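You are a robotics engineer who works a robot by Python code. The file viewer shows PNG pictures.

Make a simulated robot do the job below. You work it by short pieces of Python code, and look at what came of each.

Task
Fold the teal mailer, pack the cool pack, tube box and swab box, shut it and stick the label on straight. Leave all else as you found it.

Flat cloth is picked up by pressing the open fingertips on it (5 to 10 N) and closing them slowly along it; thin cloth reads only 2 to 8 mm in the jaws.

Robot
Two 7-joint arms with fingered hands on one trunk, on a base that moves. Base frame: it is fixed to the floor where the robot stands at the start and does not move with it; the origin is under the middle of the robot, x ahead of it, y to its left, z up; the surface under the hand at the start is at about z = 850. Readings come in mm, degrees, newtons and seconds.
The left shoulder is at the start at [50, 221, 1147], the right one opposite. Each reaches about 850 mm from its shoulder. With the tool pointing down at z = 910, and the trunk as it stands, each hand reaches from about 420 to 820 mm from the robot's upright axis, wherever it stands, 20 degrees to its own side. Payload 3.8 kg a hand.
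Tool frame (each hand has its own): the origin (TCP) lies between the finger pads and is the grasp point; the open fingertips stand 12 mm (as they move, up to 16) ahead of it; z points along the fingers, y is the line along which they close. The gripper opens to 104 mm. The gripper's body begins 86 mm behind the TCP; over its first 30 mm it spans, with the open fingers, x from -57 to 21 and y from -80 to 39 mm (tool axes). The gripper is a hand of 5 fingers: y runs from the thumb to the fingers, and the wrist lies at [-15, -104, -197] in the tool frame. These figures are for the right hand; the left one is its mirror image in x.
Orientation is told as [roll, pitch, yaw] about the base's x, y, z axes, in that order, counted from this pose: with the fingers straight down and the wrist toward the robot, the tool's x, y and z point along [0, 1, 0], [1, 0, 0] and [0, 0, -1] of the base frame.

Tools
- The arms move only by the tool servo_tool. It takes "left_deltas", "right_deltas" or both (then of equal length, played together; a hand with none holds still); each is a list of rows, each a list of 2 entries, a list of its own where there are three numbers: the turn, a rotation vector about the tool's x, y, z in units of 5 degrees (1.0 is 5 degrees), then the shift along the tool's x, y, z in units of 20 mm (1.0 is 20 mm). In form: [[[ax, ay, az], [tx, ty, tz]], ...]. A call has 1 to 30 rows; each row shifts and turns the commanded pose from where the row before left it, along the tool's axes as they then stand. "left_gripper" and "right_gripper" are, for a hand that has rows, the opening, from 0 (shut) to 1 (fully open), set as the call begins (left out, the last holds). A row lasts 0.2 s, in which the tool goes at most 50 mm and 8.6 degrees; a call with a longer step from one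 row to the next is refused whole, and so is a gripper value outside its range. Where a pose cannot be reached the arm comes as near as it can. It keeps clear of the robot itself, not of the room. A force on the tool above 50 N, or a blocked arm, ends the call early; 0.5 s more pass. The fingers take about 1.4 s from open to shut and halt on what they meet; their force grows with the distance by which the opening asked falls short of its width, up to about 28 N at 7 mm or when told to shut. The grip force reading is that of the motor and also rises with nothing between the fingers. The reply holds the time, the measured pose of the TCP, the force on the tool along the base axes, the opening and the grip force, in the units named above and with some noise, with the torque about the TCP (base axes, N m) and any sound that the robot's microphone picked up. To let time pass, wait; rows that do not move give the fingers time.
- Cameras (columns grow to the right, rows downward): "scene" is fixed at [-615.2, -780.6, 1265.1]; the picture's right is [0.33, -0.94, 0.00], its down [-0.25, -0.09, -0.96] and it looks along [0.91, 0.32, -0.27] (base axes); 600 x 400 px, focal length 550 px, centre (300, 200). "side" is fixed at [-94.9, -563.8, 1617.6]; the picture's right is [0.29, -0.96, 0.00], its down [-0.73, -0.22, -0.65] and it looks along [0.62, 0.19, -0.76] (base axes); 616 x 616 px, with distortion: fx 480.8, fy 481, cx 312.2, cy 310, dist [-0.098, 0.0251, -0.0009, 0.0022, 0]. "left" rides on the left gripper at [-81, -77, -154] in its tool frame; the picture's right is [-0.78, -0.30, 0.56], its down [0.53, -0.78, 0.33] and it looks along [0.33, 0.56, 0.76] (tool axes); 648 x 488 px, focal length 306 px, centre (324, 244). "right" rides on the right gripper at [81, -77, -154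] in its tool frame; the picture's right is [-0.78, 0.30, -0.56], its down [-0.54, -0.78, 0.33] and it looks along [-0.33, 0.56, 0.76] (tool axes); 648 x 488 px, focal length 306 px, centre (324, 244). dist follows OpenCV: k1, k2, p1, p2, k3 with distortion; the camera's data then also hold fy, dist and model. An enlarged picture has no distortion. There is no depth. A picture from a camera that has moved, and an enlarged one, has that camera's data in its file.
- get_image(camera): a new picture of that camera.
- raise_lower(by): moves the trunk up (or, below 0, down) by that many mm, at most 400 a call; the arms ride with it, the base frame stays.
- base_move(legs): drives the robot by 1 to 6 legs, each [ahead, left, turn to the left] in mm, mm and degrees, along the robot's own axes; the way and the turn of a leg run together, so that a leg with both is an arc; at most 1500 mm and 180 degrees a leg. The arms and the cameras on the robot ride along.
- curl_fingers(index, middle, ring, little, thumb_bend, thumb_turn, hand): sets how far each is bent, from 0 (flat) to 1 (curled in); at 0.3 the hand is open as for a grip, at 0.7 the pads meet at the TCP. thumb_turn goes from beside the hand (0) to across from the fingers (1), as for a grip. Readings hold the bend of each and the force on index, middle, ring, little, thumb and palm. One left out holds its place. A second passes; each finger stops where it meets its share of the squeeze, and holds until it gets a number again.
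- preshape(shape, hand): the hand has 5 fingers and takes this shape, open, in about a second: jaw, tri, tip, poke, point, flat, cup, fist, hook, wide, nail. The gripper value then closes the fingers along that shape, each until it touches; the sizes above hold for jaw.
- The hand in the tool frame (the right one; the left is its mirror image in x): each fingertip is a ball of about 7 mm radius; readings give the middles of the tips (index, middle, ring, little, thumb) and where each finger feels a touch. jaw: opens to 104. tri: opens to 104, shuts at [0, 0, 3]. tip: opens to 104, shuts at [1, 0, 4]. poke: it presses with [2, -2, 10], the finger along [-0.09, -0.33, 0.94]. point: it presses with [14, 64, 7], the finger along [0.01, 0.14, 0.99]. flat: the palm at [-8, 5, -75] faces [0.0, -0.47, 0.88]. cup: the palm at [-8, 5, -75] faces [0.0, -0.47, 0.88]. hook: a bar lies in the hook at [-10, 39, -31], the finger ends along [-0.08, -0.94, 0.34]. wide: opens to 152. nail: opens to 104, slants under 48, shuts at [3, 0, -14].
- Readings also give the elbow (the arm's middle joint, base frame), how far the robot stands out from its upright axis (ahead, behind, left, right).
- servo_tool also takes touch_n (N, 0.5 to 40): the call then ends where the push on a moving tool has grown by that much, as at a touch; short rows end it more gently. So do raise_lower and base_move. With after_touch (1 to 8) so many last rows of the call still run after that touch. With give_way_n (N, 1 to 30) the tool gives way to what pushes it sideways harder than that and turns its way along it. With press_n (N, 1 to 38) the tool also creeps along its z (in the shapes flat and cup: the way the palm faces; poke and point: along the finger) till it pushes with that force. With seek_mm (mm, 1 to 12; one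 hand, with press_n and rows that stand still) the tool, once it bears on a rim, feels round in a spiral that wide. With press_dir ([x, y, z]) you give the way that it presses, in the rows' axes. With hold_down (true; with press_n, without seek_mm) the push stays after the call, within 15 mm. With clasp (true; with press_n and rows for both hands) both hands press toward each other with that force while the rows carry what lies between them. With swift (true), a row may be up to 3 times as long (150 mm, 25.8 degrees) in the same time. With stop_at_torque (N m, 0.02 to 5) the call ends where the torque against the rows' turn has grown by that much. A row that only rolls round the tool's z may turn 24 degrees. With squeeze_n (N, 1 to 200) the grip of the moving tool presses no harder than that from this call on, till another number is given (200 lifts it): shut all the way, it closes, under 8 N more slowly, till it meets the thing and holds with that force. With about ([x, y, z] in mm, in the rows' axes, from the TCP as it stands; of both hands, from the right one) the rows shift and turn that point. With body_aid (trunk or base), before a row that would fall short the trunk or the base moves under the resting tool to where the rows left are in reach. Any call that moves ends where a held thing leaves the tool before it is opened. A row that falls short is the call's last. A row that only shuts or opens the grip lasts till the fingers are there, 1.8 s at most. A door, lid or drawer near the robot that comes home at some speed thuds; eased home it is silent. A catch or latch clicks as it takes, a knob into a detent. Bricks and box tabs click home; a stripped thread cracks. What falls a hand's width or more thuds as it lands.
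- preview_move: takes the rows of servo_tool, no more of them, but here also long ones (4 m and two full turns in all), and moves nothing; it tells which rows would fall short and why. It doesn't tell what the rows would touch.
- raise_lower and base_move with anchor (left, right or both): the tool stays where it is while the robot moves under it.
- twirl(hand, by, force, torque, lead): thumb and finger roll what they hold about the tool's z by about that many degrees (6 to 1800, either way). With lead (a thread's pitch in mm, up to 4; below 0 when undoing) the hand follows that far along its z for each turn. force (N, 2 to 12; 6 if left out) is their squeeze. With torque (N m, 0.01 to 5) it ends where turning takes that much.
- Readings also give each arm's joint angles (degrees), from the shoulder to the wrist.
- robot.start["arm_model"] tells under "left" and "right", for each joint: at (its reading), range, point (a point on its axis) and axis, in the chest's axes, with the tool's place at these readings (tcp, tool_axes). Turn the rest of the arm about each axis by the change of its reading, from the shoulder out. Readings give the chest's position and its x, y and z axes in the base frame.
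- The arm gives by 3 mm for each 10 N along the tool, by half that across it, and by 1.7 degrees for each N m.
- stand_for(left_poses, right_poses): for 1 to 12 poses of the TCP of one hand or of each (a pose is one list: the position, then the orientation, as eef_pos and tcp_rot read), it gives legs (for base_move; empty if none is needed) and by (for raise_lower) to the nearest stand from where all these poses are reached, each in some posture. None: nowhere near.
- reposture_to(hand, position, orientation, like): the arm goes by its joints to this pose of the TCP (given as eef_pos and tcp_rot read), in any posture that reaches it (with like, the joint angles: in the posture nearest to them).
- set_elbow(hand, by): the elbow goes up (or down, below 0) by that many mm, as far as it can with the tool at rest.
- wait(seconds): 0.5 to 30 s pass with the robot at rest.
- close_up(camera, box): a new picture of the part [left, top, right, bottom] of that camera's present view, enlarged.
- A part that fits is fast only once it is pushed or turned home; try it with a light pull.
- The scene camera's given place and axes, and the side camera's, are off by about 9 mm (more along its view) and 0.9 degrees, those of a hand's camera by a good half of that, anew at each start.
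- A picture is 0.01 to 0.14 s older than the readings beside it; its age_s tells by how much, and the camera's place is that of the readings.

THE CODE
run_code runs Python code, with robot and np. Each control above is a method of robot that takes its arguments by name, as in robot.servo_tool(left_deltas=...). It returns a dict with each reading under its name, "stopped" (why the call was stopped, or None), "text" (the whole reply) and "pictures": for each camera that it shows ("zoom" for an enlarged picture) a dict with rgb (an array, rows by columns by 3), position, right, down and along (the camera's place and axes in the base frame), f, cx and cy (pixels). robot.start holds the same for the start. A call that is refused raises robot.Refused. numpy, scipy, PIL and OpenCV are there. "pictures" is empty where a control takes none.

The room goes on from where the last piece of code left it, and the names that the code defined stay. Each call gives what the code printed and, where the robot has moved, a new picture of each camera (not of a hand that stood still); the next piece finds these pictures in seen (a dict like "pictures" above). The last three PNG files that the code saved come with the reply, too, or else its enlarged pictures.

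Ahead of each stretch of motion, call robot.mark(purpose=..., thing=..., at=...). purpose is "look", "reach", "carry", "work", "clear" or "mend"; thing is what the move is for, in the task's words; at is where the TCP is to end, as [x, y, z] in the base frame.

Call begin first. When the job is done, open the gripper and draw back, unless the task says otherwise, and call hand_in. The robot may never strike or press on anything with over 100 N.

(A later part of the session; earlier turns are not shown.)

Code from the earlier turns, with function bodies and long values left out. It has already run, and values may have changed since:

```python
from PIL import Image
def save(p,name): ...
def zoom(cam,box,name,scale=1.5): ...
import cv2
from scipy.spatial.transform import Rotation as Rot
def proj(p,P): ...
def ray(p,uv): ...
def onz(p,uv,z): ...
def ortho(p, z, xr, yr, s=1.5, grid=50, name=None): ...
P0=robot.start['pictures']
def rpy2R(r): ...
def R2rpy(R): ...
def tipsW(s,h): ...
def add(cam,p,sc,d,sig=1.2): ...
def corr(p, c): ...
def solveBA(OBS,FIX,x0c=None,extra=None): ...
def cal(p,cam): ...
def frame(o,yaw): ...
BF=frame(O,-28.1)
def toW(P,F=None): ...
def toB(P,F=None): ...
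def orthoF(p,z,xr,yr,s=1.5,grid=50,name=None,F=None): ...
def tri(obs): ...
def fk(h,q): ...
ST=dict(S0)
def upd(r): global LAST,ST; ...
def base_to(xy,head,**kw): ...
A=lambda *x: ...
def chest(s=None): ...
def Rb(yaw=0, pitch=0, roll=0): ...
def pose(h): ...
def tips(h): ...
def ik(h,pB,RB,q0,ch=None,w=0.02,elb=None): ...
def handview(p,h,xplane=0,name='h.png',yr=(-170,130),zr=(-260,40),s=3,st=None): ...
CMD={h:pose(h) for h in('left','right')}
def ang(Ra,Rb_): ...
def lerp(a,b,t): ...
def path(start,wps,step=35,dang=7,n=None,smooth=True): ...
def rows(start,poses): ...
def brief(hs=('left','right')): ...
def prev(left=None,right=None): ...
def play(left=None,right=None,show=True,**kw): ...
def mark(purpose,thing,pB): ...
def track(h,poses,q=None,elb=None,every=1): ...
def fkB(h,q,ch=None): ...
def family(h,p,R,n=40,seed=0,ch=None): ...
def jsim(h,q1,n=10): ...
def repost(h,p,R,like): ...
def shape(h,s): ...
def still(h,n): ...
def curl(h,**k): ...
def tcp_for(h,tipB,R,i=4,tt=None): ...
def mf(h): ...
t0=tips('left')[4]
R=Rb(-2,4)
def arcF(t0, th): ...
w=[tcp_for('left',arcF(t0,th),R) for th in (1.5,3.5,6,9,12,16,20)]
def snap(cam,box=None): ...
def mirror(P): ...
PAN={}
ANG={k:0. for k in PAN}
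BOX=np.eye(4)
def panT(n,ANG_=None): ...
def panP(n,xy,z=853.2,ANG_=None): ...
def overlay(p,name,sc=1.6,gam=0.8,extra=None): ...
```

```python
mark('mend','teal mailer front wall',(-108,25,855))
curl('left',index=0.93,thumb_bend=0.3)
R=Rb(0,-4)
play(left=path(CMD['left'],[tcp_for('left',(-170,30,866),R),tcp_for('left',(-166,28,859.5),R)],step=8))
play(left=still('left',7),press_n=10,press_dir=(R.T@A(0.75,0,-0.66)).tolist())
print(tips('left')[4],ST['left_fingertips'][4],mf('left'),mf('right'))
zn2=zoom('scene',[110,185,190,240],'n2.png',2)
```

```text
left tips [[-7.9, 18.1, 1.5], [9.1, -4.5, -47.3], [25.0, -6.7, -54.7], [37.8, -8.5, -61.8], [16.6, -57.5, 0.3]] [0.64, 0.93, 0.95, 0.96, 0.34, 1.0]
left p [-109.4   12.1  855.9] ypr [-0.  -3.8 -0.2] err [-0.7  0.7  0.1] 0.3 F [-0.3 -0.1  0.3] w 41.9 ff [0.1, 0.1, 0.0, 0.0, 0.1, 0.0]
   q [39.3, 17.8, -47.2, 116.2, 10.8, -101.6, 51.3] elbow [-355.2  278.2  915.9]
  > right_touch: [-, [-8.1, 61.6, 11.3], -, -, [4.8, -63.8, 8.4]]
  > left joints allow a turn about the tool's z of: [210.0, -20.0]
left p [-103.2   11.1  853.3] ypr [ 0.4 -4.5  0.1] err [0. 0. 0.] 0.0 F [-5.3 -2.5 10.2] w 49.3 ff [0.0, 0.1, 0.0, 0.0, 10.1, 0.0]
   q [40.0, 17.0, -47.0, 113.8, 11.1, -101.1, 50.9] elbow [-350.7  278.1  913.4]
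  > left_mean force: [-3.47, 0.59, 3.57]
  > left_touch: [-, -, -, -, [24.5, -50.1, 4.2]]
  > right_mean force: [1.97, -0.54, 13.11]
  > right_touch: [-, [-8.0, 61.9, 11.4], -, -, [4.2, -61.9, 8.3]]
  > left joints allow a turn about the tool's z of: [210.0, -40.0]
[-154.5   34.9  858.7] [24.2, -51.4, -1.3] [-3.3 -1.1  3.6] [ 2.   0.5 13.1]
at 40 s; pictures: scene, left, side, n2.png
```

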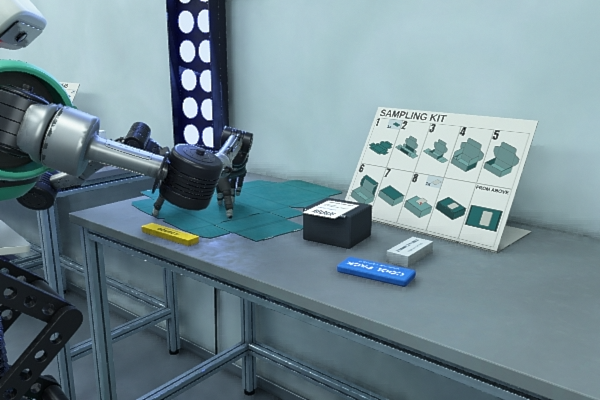

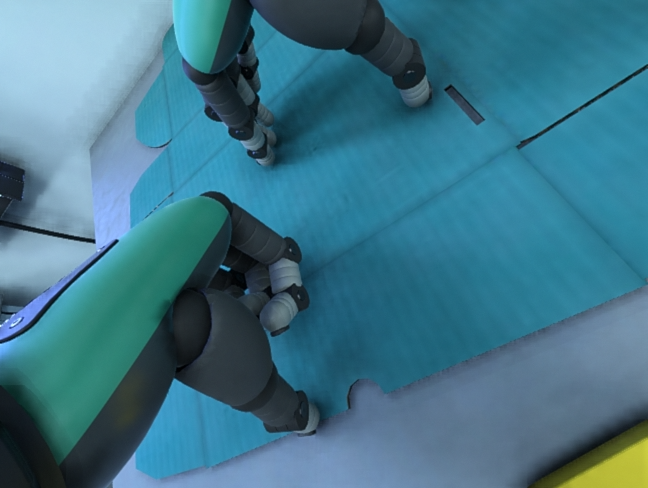

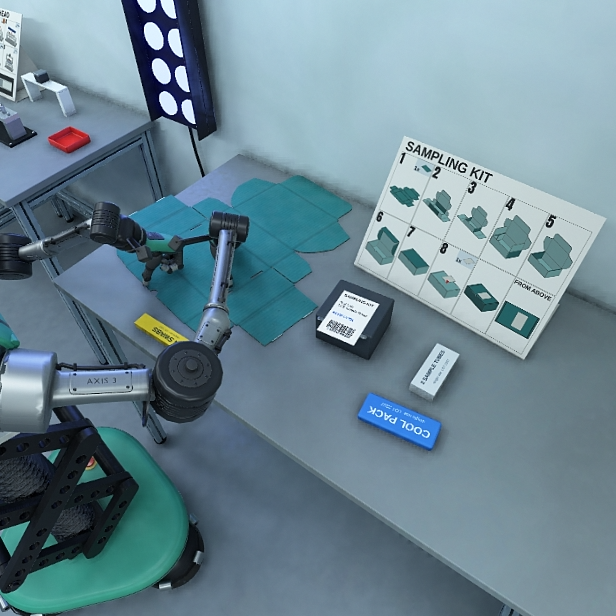

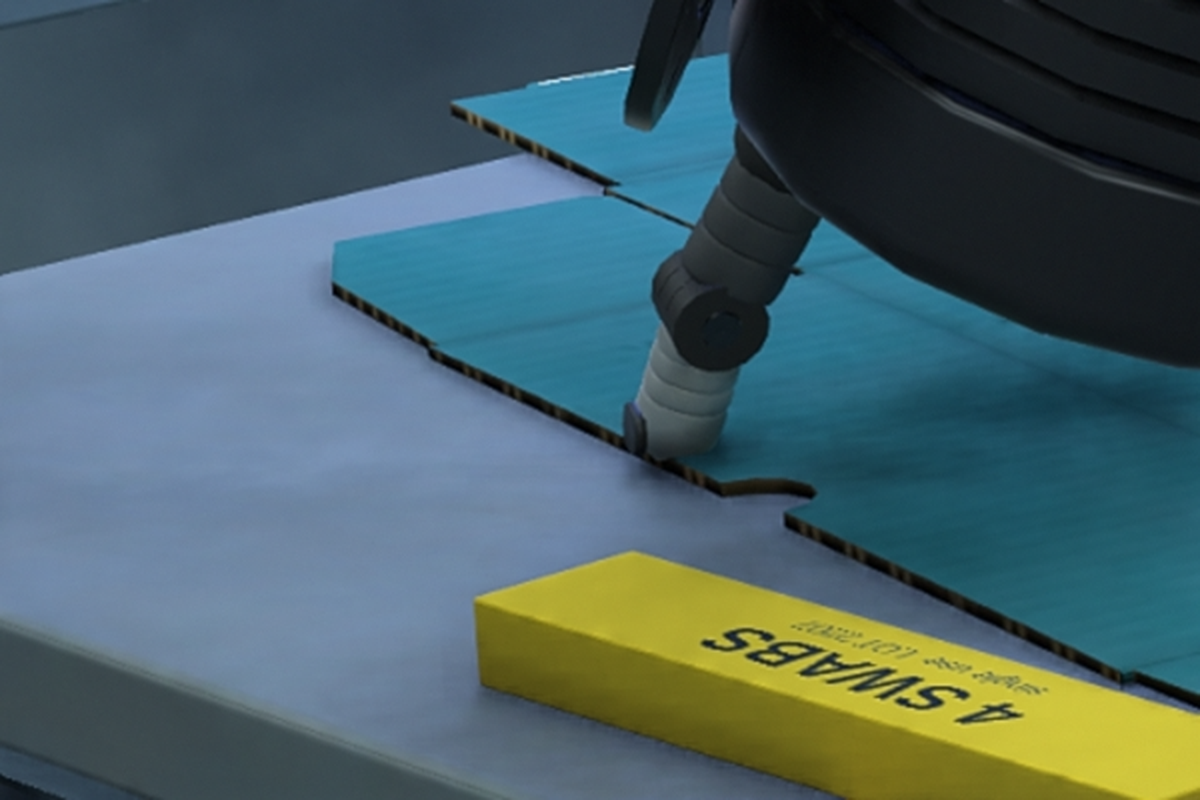

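```python
R=Rb(0,-4)
play(left=path(CMD['left'],[tcp_for('left',(-156,34,863),R),tcp_for('left',(-164.5,32,862),R)],step=5),show=False)
print(tips('left')[4],ST['left_fingertips'][4])
play(left=path(CMD['left'],[tcp_for('left',(-164.5,32,857.5),R)],n=2)+[tcp_for('left',(-164.5,32,857.5),R)]*6,press_n=10,press_dir=(R.T@A(0.6,0,-0.8)).tolist())
print(tips('left')[4],ST['left_fingertips'][4],mf('left'),mf('right'))
zn2=zoom('scene',[110,185,190,240],'n2.png',2)
```

```text
[-147.2   34.8  861.7] [26.8, -37.8, 0.0]
left p [-121.7    5.6  857.7] ypr [-0.8 -4.   0.5] err [0. 0. 0.] 0.0 F [ 7.6  0.1 20.1] w 41.9 ff [0.0, 0.1, 0.1, 0.2, 20.1, 0.0]
   q [38.9, 17.2, -48.2, 117.7, 9.9, -103.2, 51.2] elbow [-356.5  275.4  911.3]
  > left_mean force: [6.12, -4.33, 21.61]
  > left_touch: [-, -, -, -, [28.2, -34.3, 7.7]]
  > right_mean force: [1.45, -0.74, 14.47]
  > right_touch: [-, [-8.2, 61.9, 12.2], -, -, [3.9, -61.5, 7.6]]
  > left joints allow a turn about the tool's z of: [210.0, -30.0]
[-149.4   35.9  859.7] [29.9, -28.2, 0.2] [ 7.4 -0.9 21.6] [ 1.6  0.  14.5]
at 45 s; pictures: scene, left, side, n2.png
```

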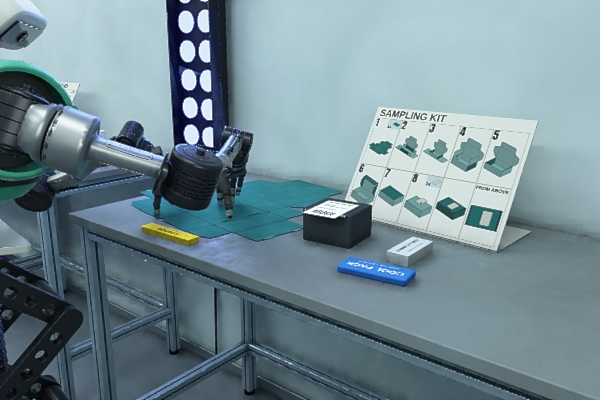

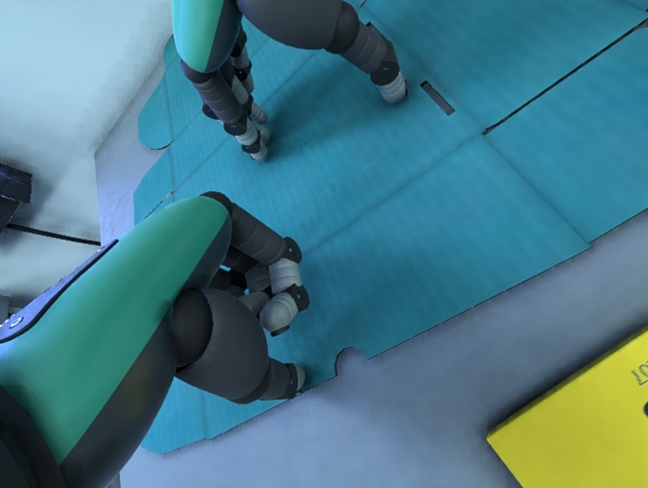

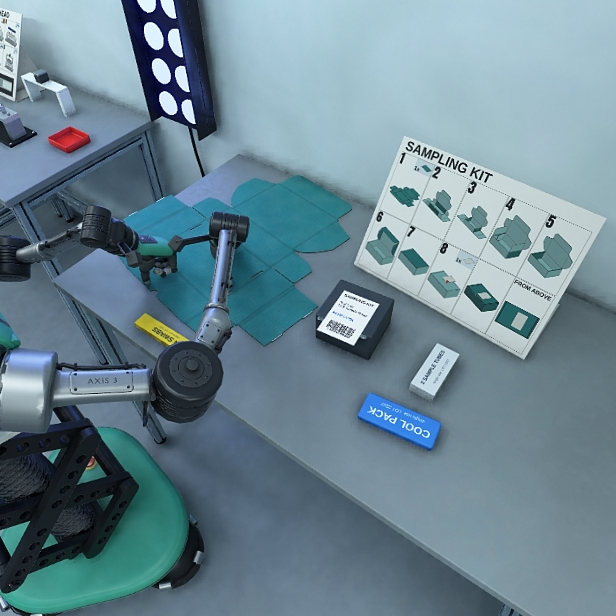

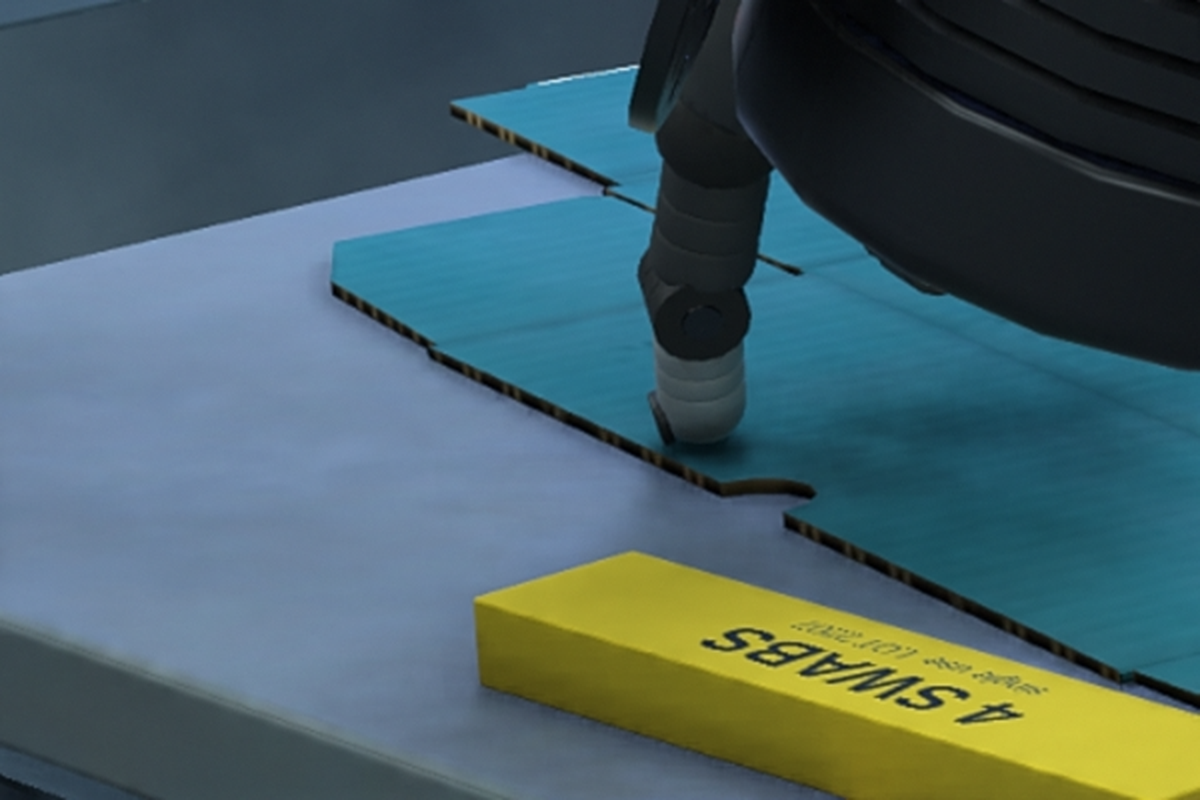

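```python
R=Rb(0,3); TH=A(-0.4,-59.2,2.0)
p,R1=CMD['left']
w=path(CMD['left'],[(p+[0,0,20],R1),tcp_for('left',(-166,28,876),R,tt=TH)],step=10)
play(left=w[:2],show=False)
play(left=w[2:]+[w[-1]]*4,left_gripper=1.0,show=False)
print(tips('left'),ST['left_fingertips'],ST['left_bend'])
if np.linalg.norm(A(*ST['left_fingertips'][4])-TH)<2:
    w=path(CMD['left'],[tcp_for('left',(-164.5,28,858.5),R)],step=7)
    play(left=w,show=False); print(tips('left')[4],ST['left_fingertips'][4])
    play(left=still('left',7),press_n=10,press_dir=(R.T@A(0.5,0,-0.87)).tolist())
    print(tips('left')[4],ST['left_fingertips'][4],mf('left'),mf('right'))
zn2=zoom('scene',[110,185,190,240],'n2.png',2)
```

```text
[[ -52.3   28.3  871.7]
 [-117.8   37.6  917.3]
 [-120.6   53.5  924.4]
 [-122.9   66.4  931.3]
 [-169.4   27.6  866.1]] [[-0.1, 58.1, 2.4], [9.1, -4.5, -47.3], [25.0, -6.7, -54.7], [37.8, -8.5, -61.8], [0.0, -59.2, 0.8]] [0.32, 0.93, 0.95, 0.96, 0.3, 0.97]
[-168.    28.6  854.5] [0.6, -61.8, 0.7]
left p [-110.1   27.7  859.3] ypr [ 0.4  2.5 -0.8] err [0. 0. 0.] 0.0 F [ 0.5 -0.4 12.1] w 95.1 ff [0.1, 0.0, 0.1, 0.0, 12.0, 0.0]
   q [35.5, 22.5, -46.9, 121.9, 6.2, -97.0, 52.4] elbow [-373.1  302.2  910.7]
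  > left_mean force: [0.7, -1.19, 13.86]
  > left_touch: [-, -, -, -, [-0.3, -60.1, 6.8]]
  > right_mean force: [1.13, -0.58, 13.25]
  > right_touch: [-, [-7.1, 62.7, 11.1], -, -, [3.8, -61.2, 9.0]]
  > left joints allow a turn about the tool's z of: [240.0, -50.0]
[-169.5   26.7  854.4] [-0.6, -59.5, 2.3] [ 1.2 -0.7 13.9] [ 1.3  0.  13.2]
at 52 s; pictures: scene, left, side, n2.png
```

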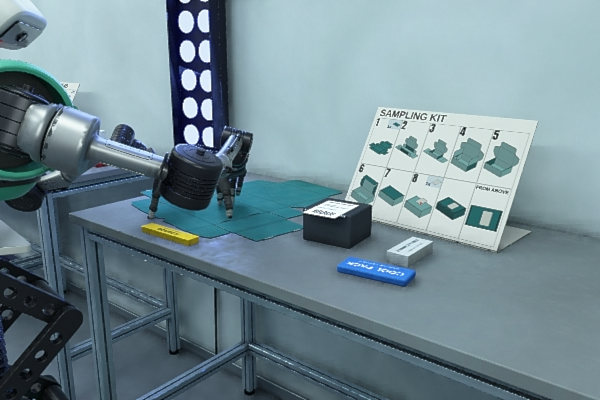

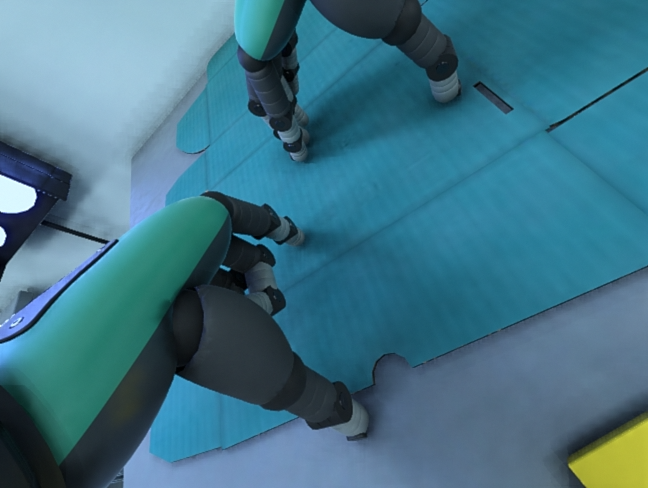

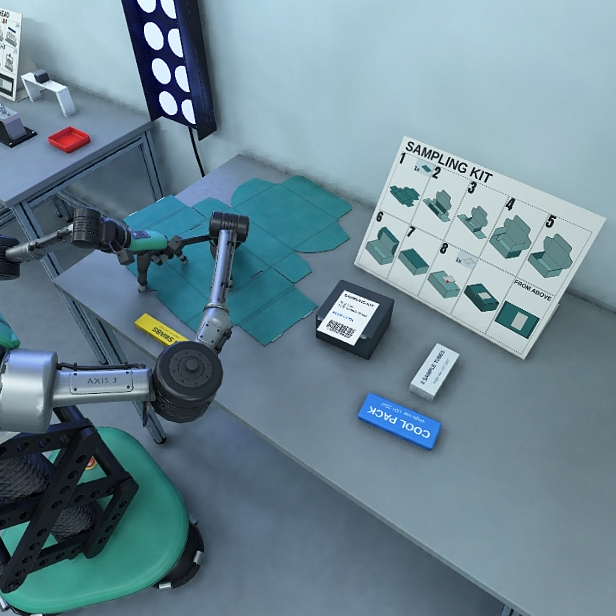

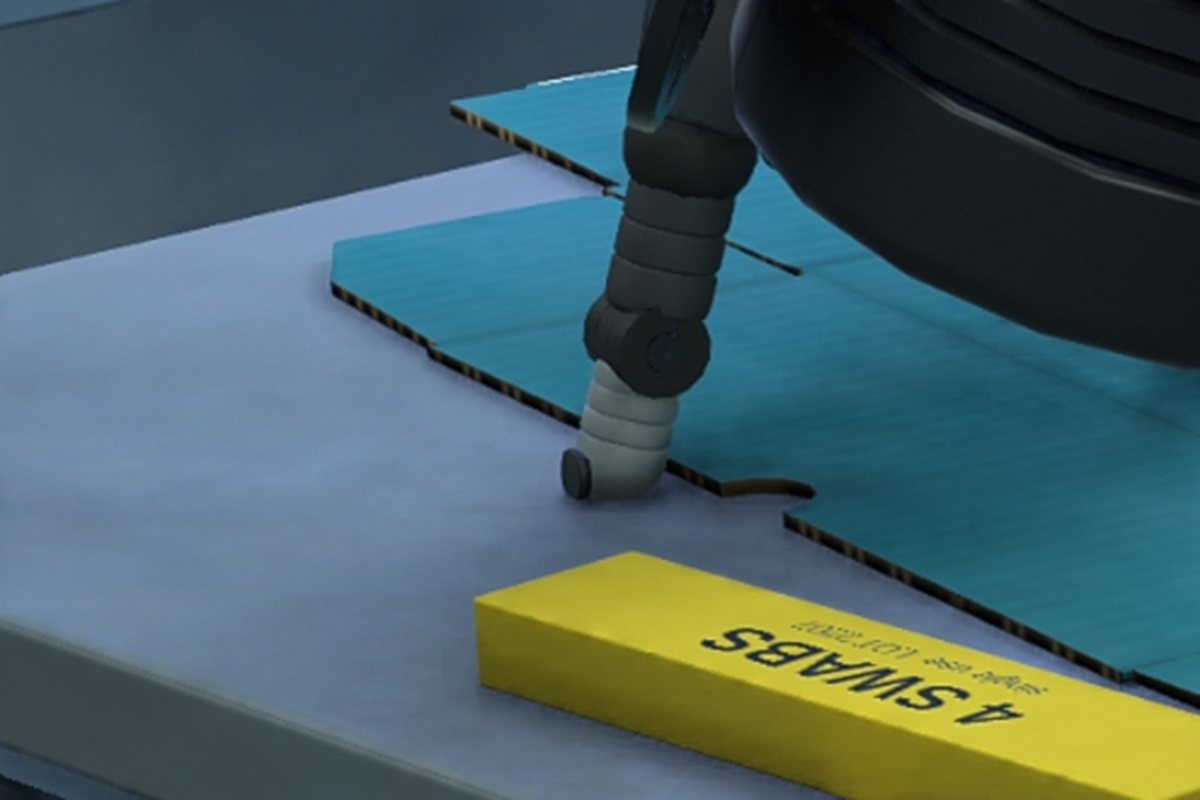

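```python
def rel(h,ds,dR=None):
    p,R=CMD[h]; return [(p+np.array(d,float),R) for d in ds]
w=rel('left',[(k,0,0) for k in (2,4,6,8,9.5,11,11,11)])
play(left=w,press_n=7)
print(tips('left')[4],ST['left_fingertips'][4],mf('left'),mf('right'))
zn2=zoom('scene',[110,185,190,240],'n2.png',2)
```

```text
left p [-101.4   28.2  860. ] ypr [ 0.2  2.8 -0.7] err [0. 0. 0.] 0.0 F [-5.7  0.3  6.5] w 94.8 ff [0.0, 0.1, 0.0, 0.0, 8.4, 0.0]
   q [36.3, 22.1, -46.7, 120.3, 6.4, -96.1, 51.7] elbow [-370.7  299.1  910.7]
  > left_mean force: [-4.94, 1.99, 6.45]
  > left_touch: [-, -, -, -, [0.7, -57.6, 4.6]]
  > right_mean force: [0.84, -1.14, 14.7]
  > right_touch: [-, [-8.2, 61.7, 11.7], -, -, [3.9, -61.9, 8.1]]
  > left joints allow a turn about the tool's z of: [240.0, -50.0]
[-162.2   27.8  856.2] [-0.2, -60.9, 0.8] [-5.3 -0.6  6.5] [ 1.3 -0.6 14.7]
at 57 s; pictures: scene, left, side, n2.png
```

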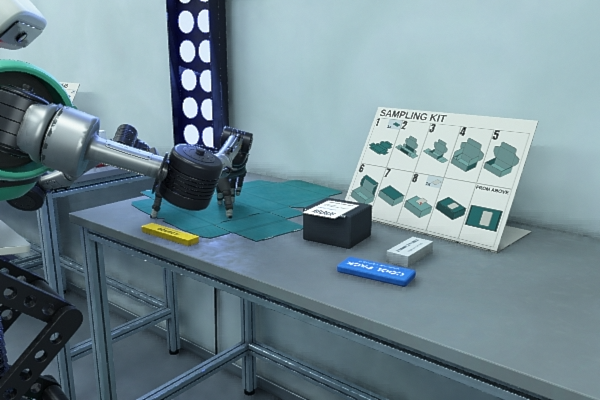

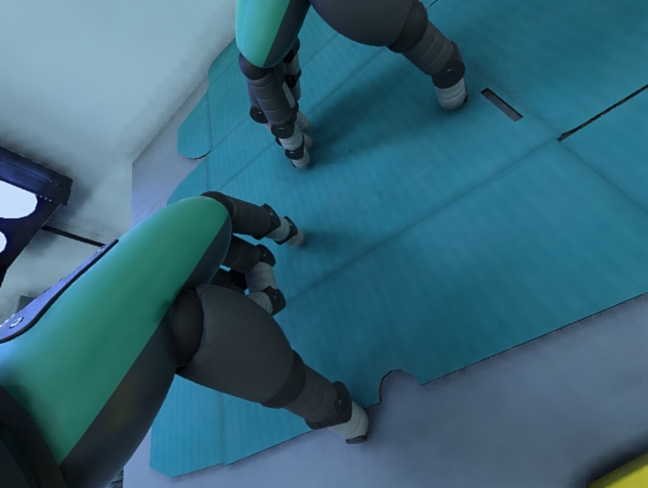

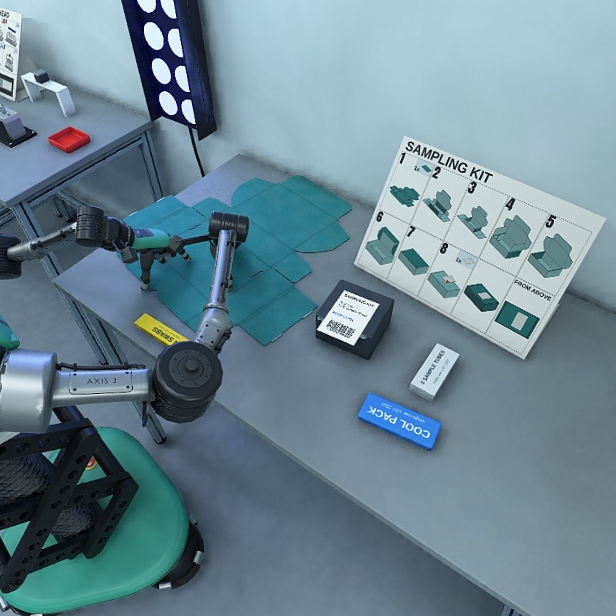

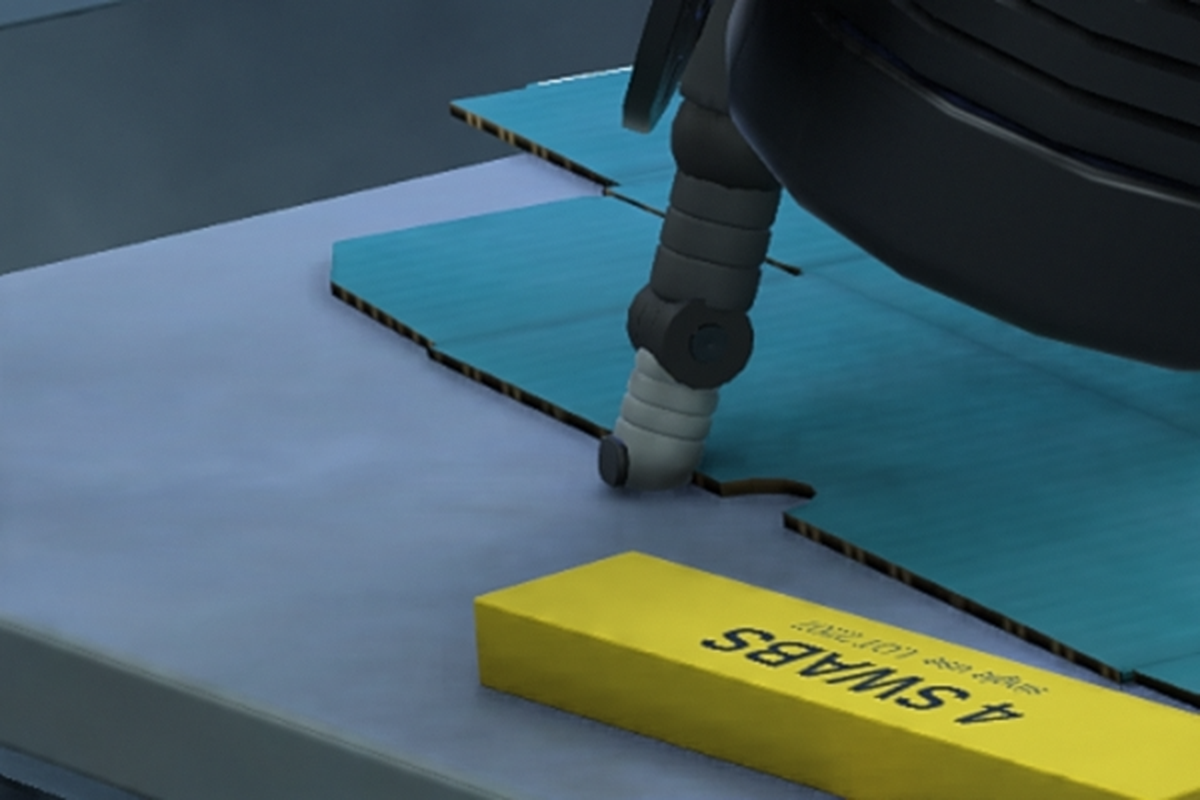

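```python
t0=tips('left')[4]; tt=A(*ST['left_fingertips'][4]); p,R1=CMD['left']
def rotB(axis,deg): return Rot.from_rotvec(np.radians(deg)*np.array(axis,float)).as_matrix()
w=[]
for k,(dx,dz) in enumerate([(0.7,0.0),(1.2,0.3),(1.5,1.0),(1.7,2.0),(1.8,3.2),(2,4.6),(2.2,6.2)],1):
    w.append(tcp_for('left',t0+[dx,0,dz],rotB((0,-1,0),6*k)@R1,tt=tt))
print(prev(left=w))
mark('work','teal mailer front wall',w[-1][0])
play(left=w+[w[-1]]*2)
print(tips('left')[4],ST['left_fingertips'][4],mf('left'),mf('right'))
zn2=zoom('scene',[110,185,190,240],'n2.png',2)
```

```text
every row is in reach
left fingertips at the last pose, as now bent (base frame): [[576.0, -31.0, 942.0], [511.0, 14.0, 932.0], [511.0, 31.0, 935.0], [512.0, 45.0, 939.0], [502.0, 7.0, 858.0]]
left p [-115.9   31.   902.9] ypr [ 0.5 44.9 -0.8] err [ 1.4  2.8 -3. ] 0.3 F [-5.7 -0.6  1.2] w 91.0 ff [0.0, 0.0, 0.1, 0.1, 6.7, 0.1]
   q [25.4, 34.3, -63.8, 131.7, -46.2, -77.2, 72.8] elbow [-428.7  352.8  906.4]
  > left_mean force: [-4.48, 2.17, 0.44]
  > left_touch: [-, -, -, -, [4.3, -63.7, 7.6]]
  > right_mean force: [1.4, -1.45, 14.44]
  > right_touch: [-, [-8.6, 62.6, 11.7], -, -, [4.2, -62.3, 8.3]]
  > left joints allow a turn about the tool's z of: [330.0, -90.0]
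[-156.5   30.8  860.3] [0.2, -58.8, 1.6] [-5.  -0.2  0.4] [ 1.9 -0.6 14.4]
at 61 s; pictures: scene, left, side, n2.png
```

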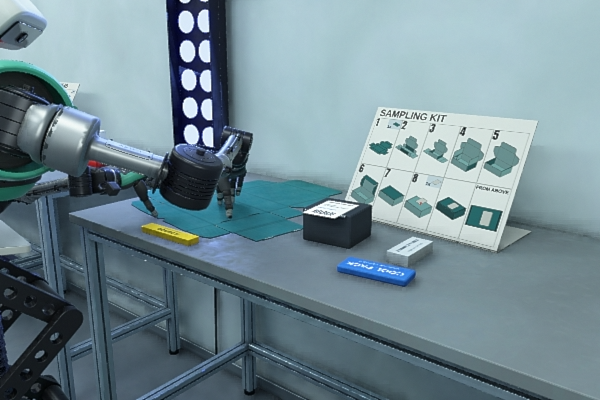

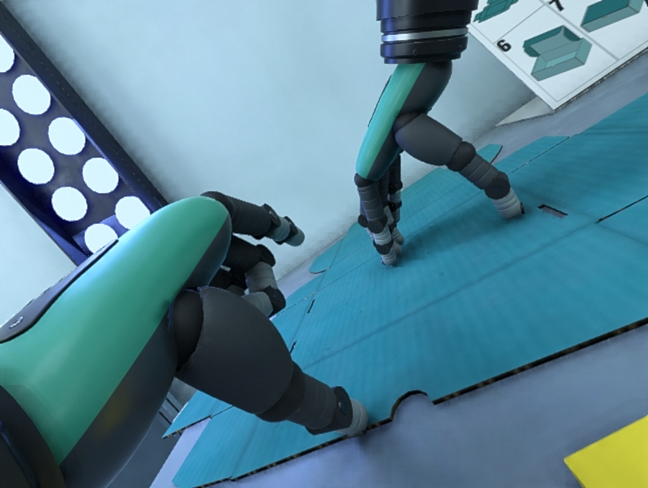

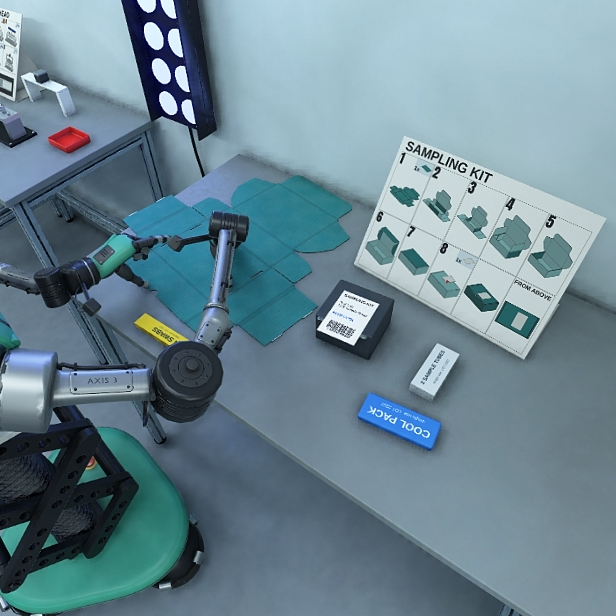

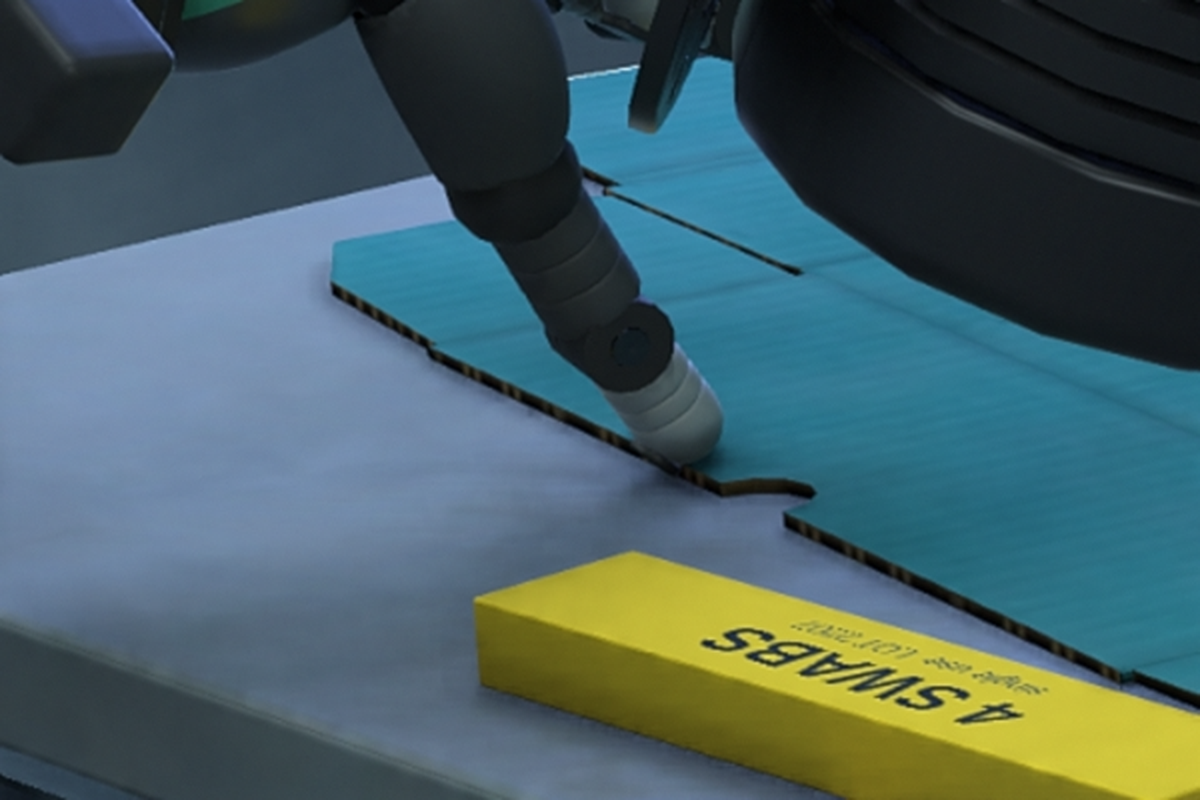

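```python
w=rel('left',[(0.5+77*(1-np.cos(np.radians(th))),0,77*np.sin(np.radians(th))) for th in (1,2.5,4.5,7,7,7)])
play(left=w)
print(tips('left')[4],ST['left_fingertips'][4],mf('left'),mf('right'))
zn2=zoom('scene',[110,185,190,240],'n2.png',2)
```

```text
left p [-117.2   29.4  909.7] ypr [ 0.3 45.  -0.6] err [-0.9  1.2 -5.6] 0.4 F [-4.5  0.3 -1.8] w 87.3 ff [0.0, 0.1, 0.1, 0.1, 4.3, 0.0]
   q [25.7, 33.9, -63.3, 132.6, -45.4, -77.8, 71.4] elbow [-428.3  351.8  905. ]
  > left_mean force: [-3.68, 2.81, -1.13]
  > left_touch: [-, -, -, -, [6.4, -64.4, 7.1]]
  > right_mean force: [0.45, -1.04, 14.91]
  > right_touch: [-, [-7.9, 61.8, 11.8], -, -, [4.8, -62.2, 6.9]]
  > left joints allow a turn about the tool's z of: [340.0, -90.0]
[-158.4   29.4  867.4] [0.2, -59.1, 0.7] [-4.6  0.7 -1.1] [ 0.9 -0.7 14.9]
at 65 s; pictures: scene, left, side, n2.png
```

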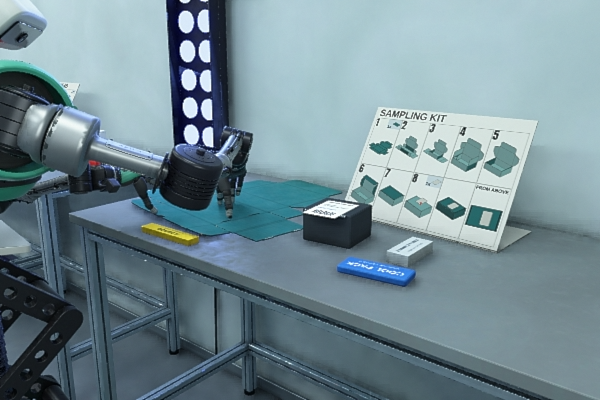

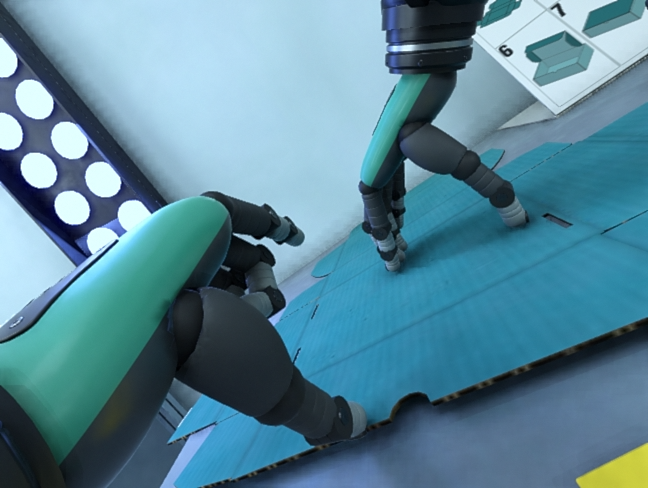

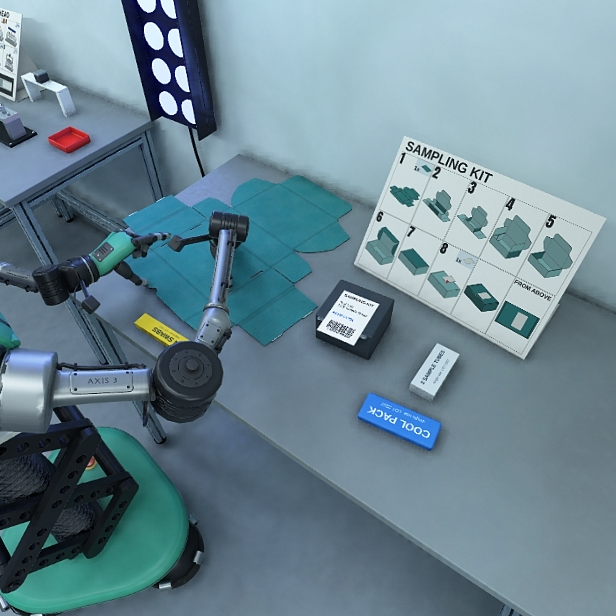

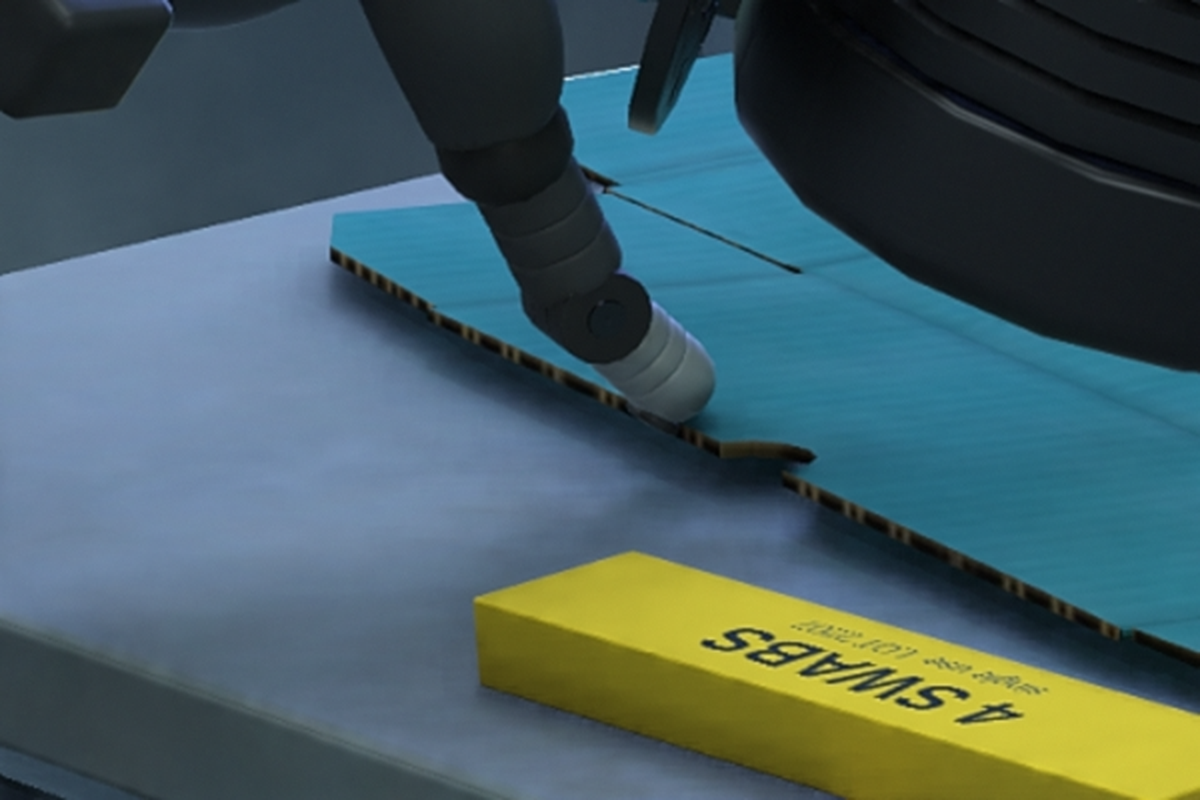

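```python
def eF(th,r=77): return A(-82-r*np.cos(np.radians(th)),0,r*np.sin(np.radians(th)))
p,R1=CMD['left']; t0=tips('left')[4]; tt=A(*ST['left_fingertips'][4])
nail=t0+A(-1,0,-8); ntt=R1.T@(nail-p)
ths=[8,12,17,23,30,37,45]
w=[tcp_for('left',nail+eF(th)-eF(5),rotB((0,1,0),0.5*(th-5))@R1,tt=ntt) for th in ths]
mark('work','teal mailer front wall',w[-1][0])
Rm=rotB((0,1,0),10)@R1
play(left=w+[w[-1]]*2,press_n=6,press_dir=(Rm.T@A(np.cos(np.radians(25)),0,-np.sin(np.radians(25)))).tolist())
print(tips('left')[4],ST['left_fingertips'][4],mf('left'),mf('right'))
zn2=zoom('scene',[110,165,220,245],'n2.png',2)
```

```text
left p [-66.4  29.7 935.6] ypr [ 0.2 25.5 -0.7] err [0. 0. 0.] 0.0 F [0.4 0.1 0.6] w 91.5 ff [0.0, 0.0, 0.0, 0.1, 0.1, 0.0]
   q [36.8, 24.0, -48.5, 127.2, -10.9, -88.1, 53.0] elbow [-370.1  309.1  914. ]
  > left_mean force: [0.34, -0.05, -0.33]
  > right_mean force: [-1.06, -1.46, 14.97]
  > right_touch: [-, [-8.2, 62.0, 12.1], -, -, [3.8, -62.1, 8.1]]
  > left joints allow a turn about the tool's z of: [260.0, -60.0]
[-120.3   30.   909.2] [0.5, -60.0, 0.6] [ 0.3  0.1 -0.3] [-0.2 -1.8 15. ]
at 68 s; pictures: scene, left, side, n2.png
```

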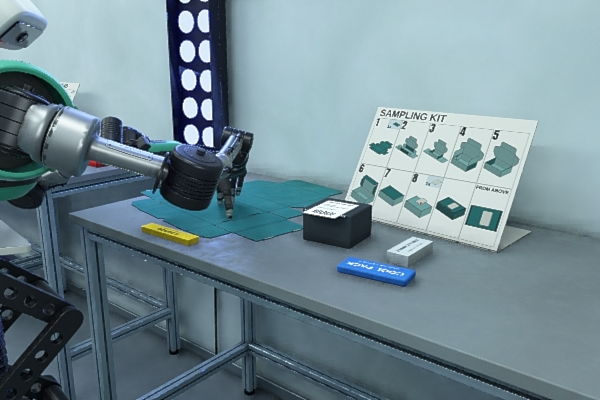

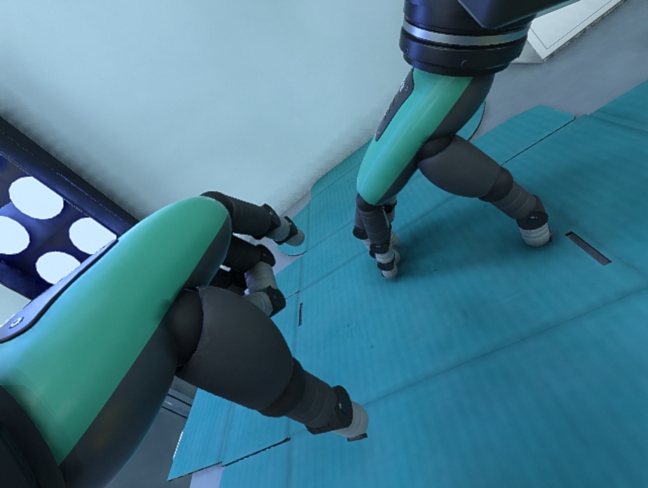

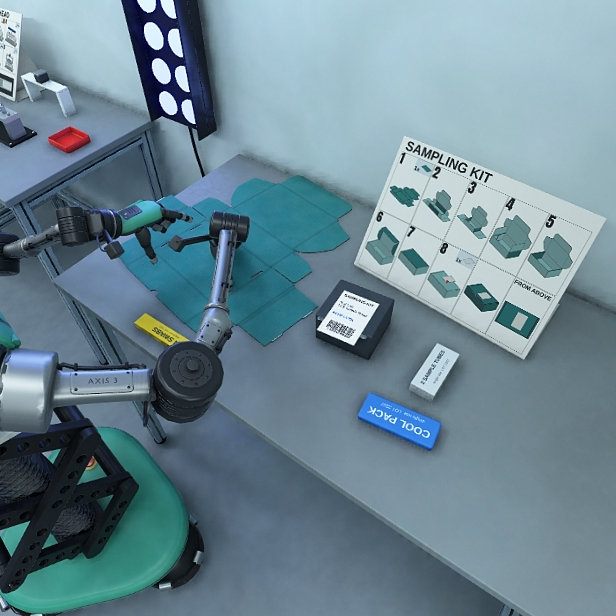

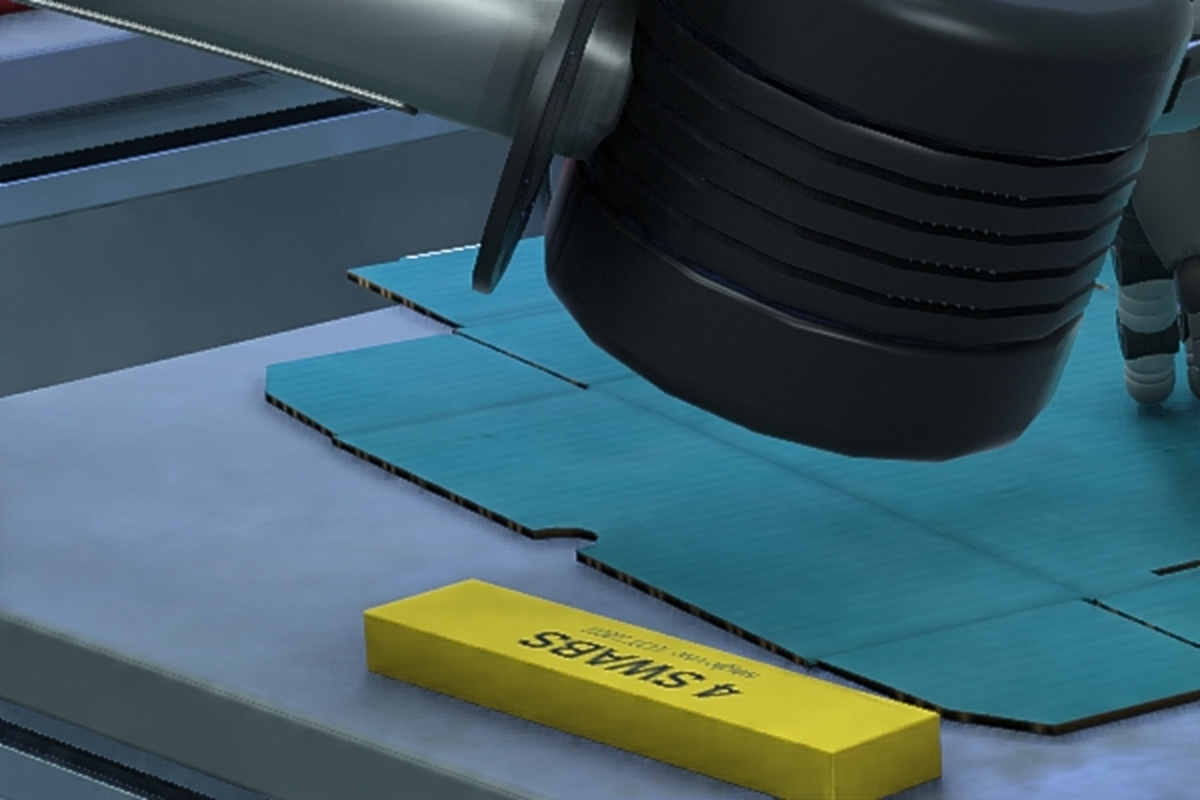

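```python
zt=zoom('side',[30,130,270,320],'t1.png',1.8); ct=cal(zt,'side')
zs1b=zoom('scene',[120,165,240,245],'s1.png',2)
orthoF(ct,850,(-340,420),(100,700),1.4,name='t2.png')
cs=cal(P0['side'],'side'); cn=cal(P0['scene'],'scene')
for u1,u2 in (((200,139),(214,157)),((216,130),(229,152)),((164,119),(172,150))): P,e=tri([(cs,A(*u1)),(cn,A(*u2))]); print('lamp',toB(P),e)
```

```text
lamp [268.8 398.1 900.8] [0.5463438640934303, 0.46509728203193307]
lamp [321.  383.5 914.4] [0.17747728866180096, 0.1502434065255019]
lamp [251.4 611.7 896.8] [7.744417481901433, 6.65462399927632]
at 71 s; pictures: t1.png, s1.png, t2.png
```

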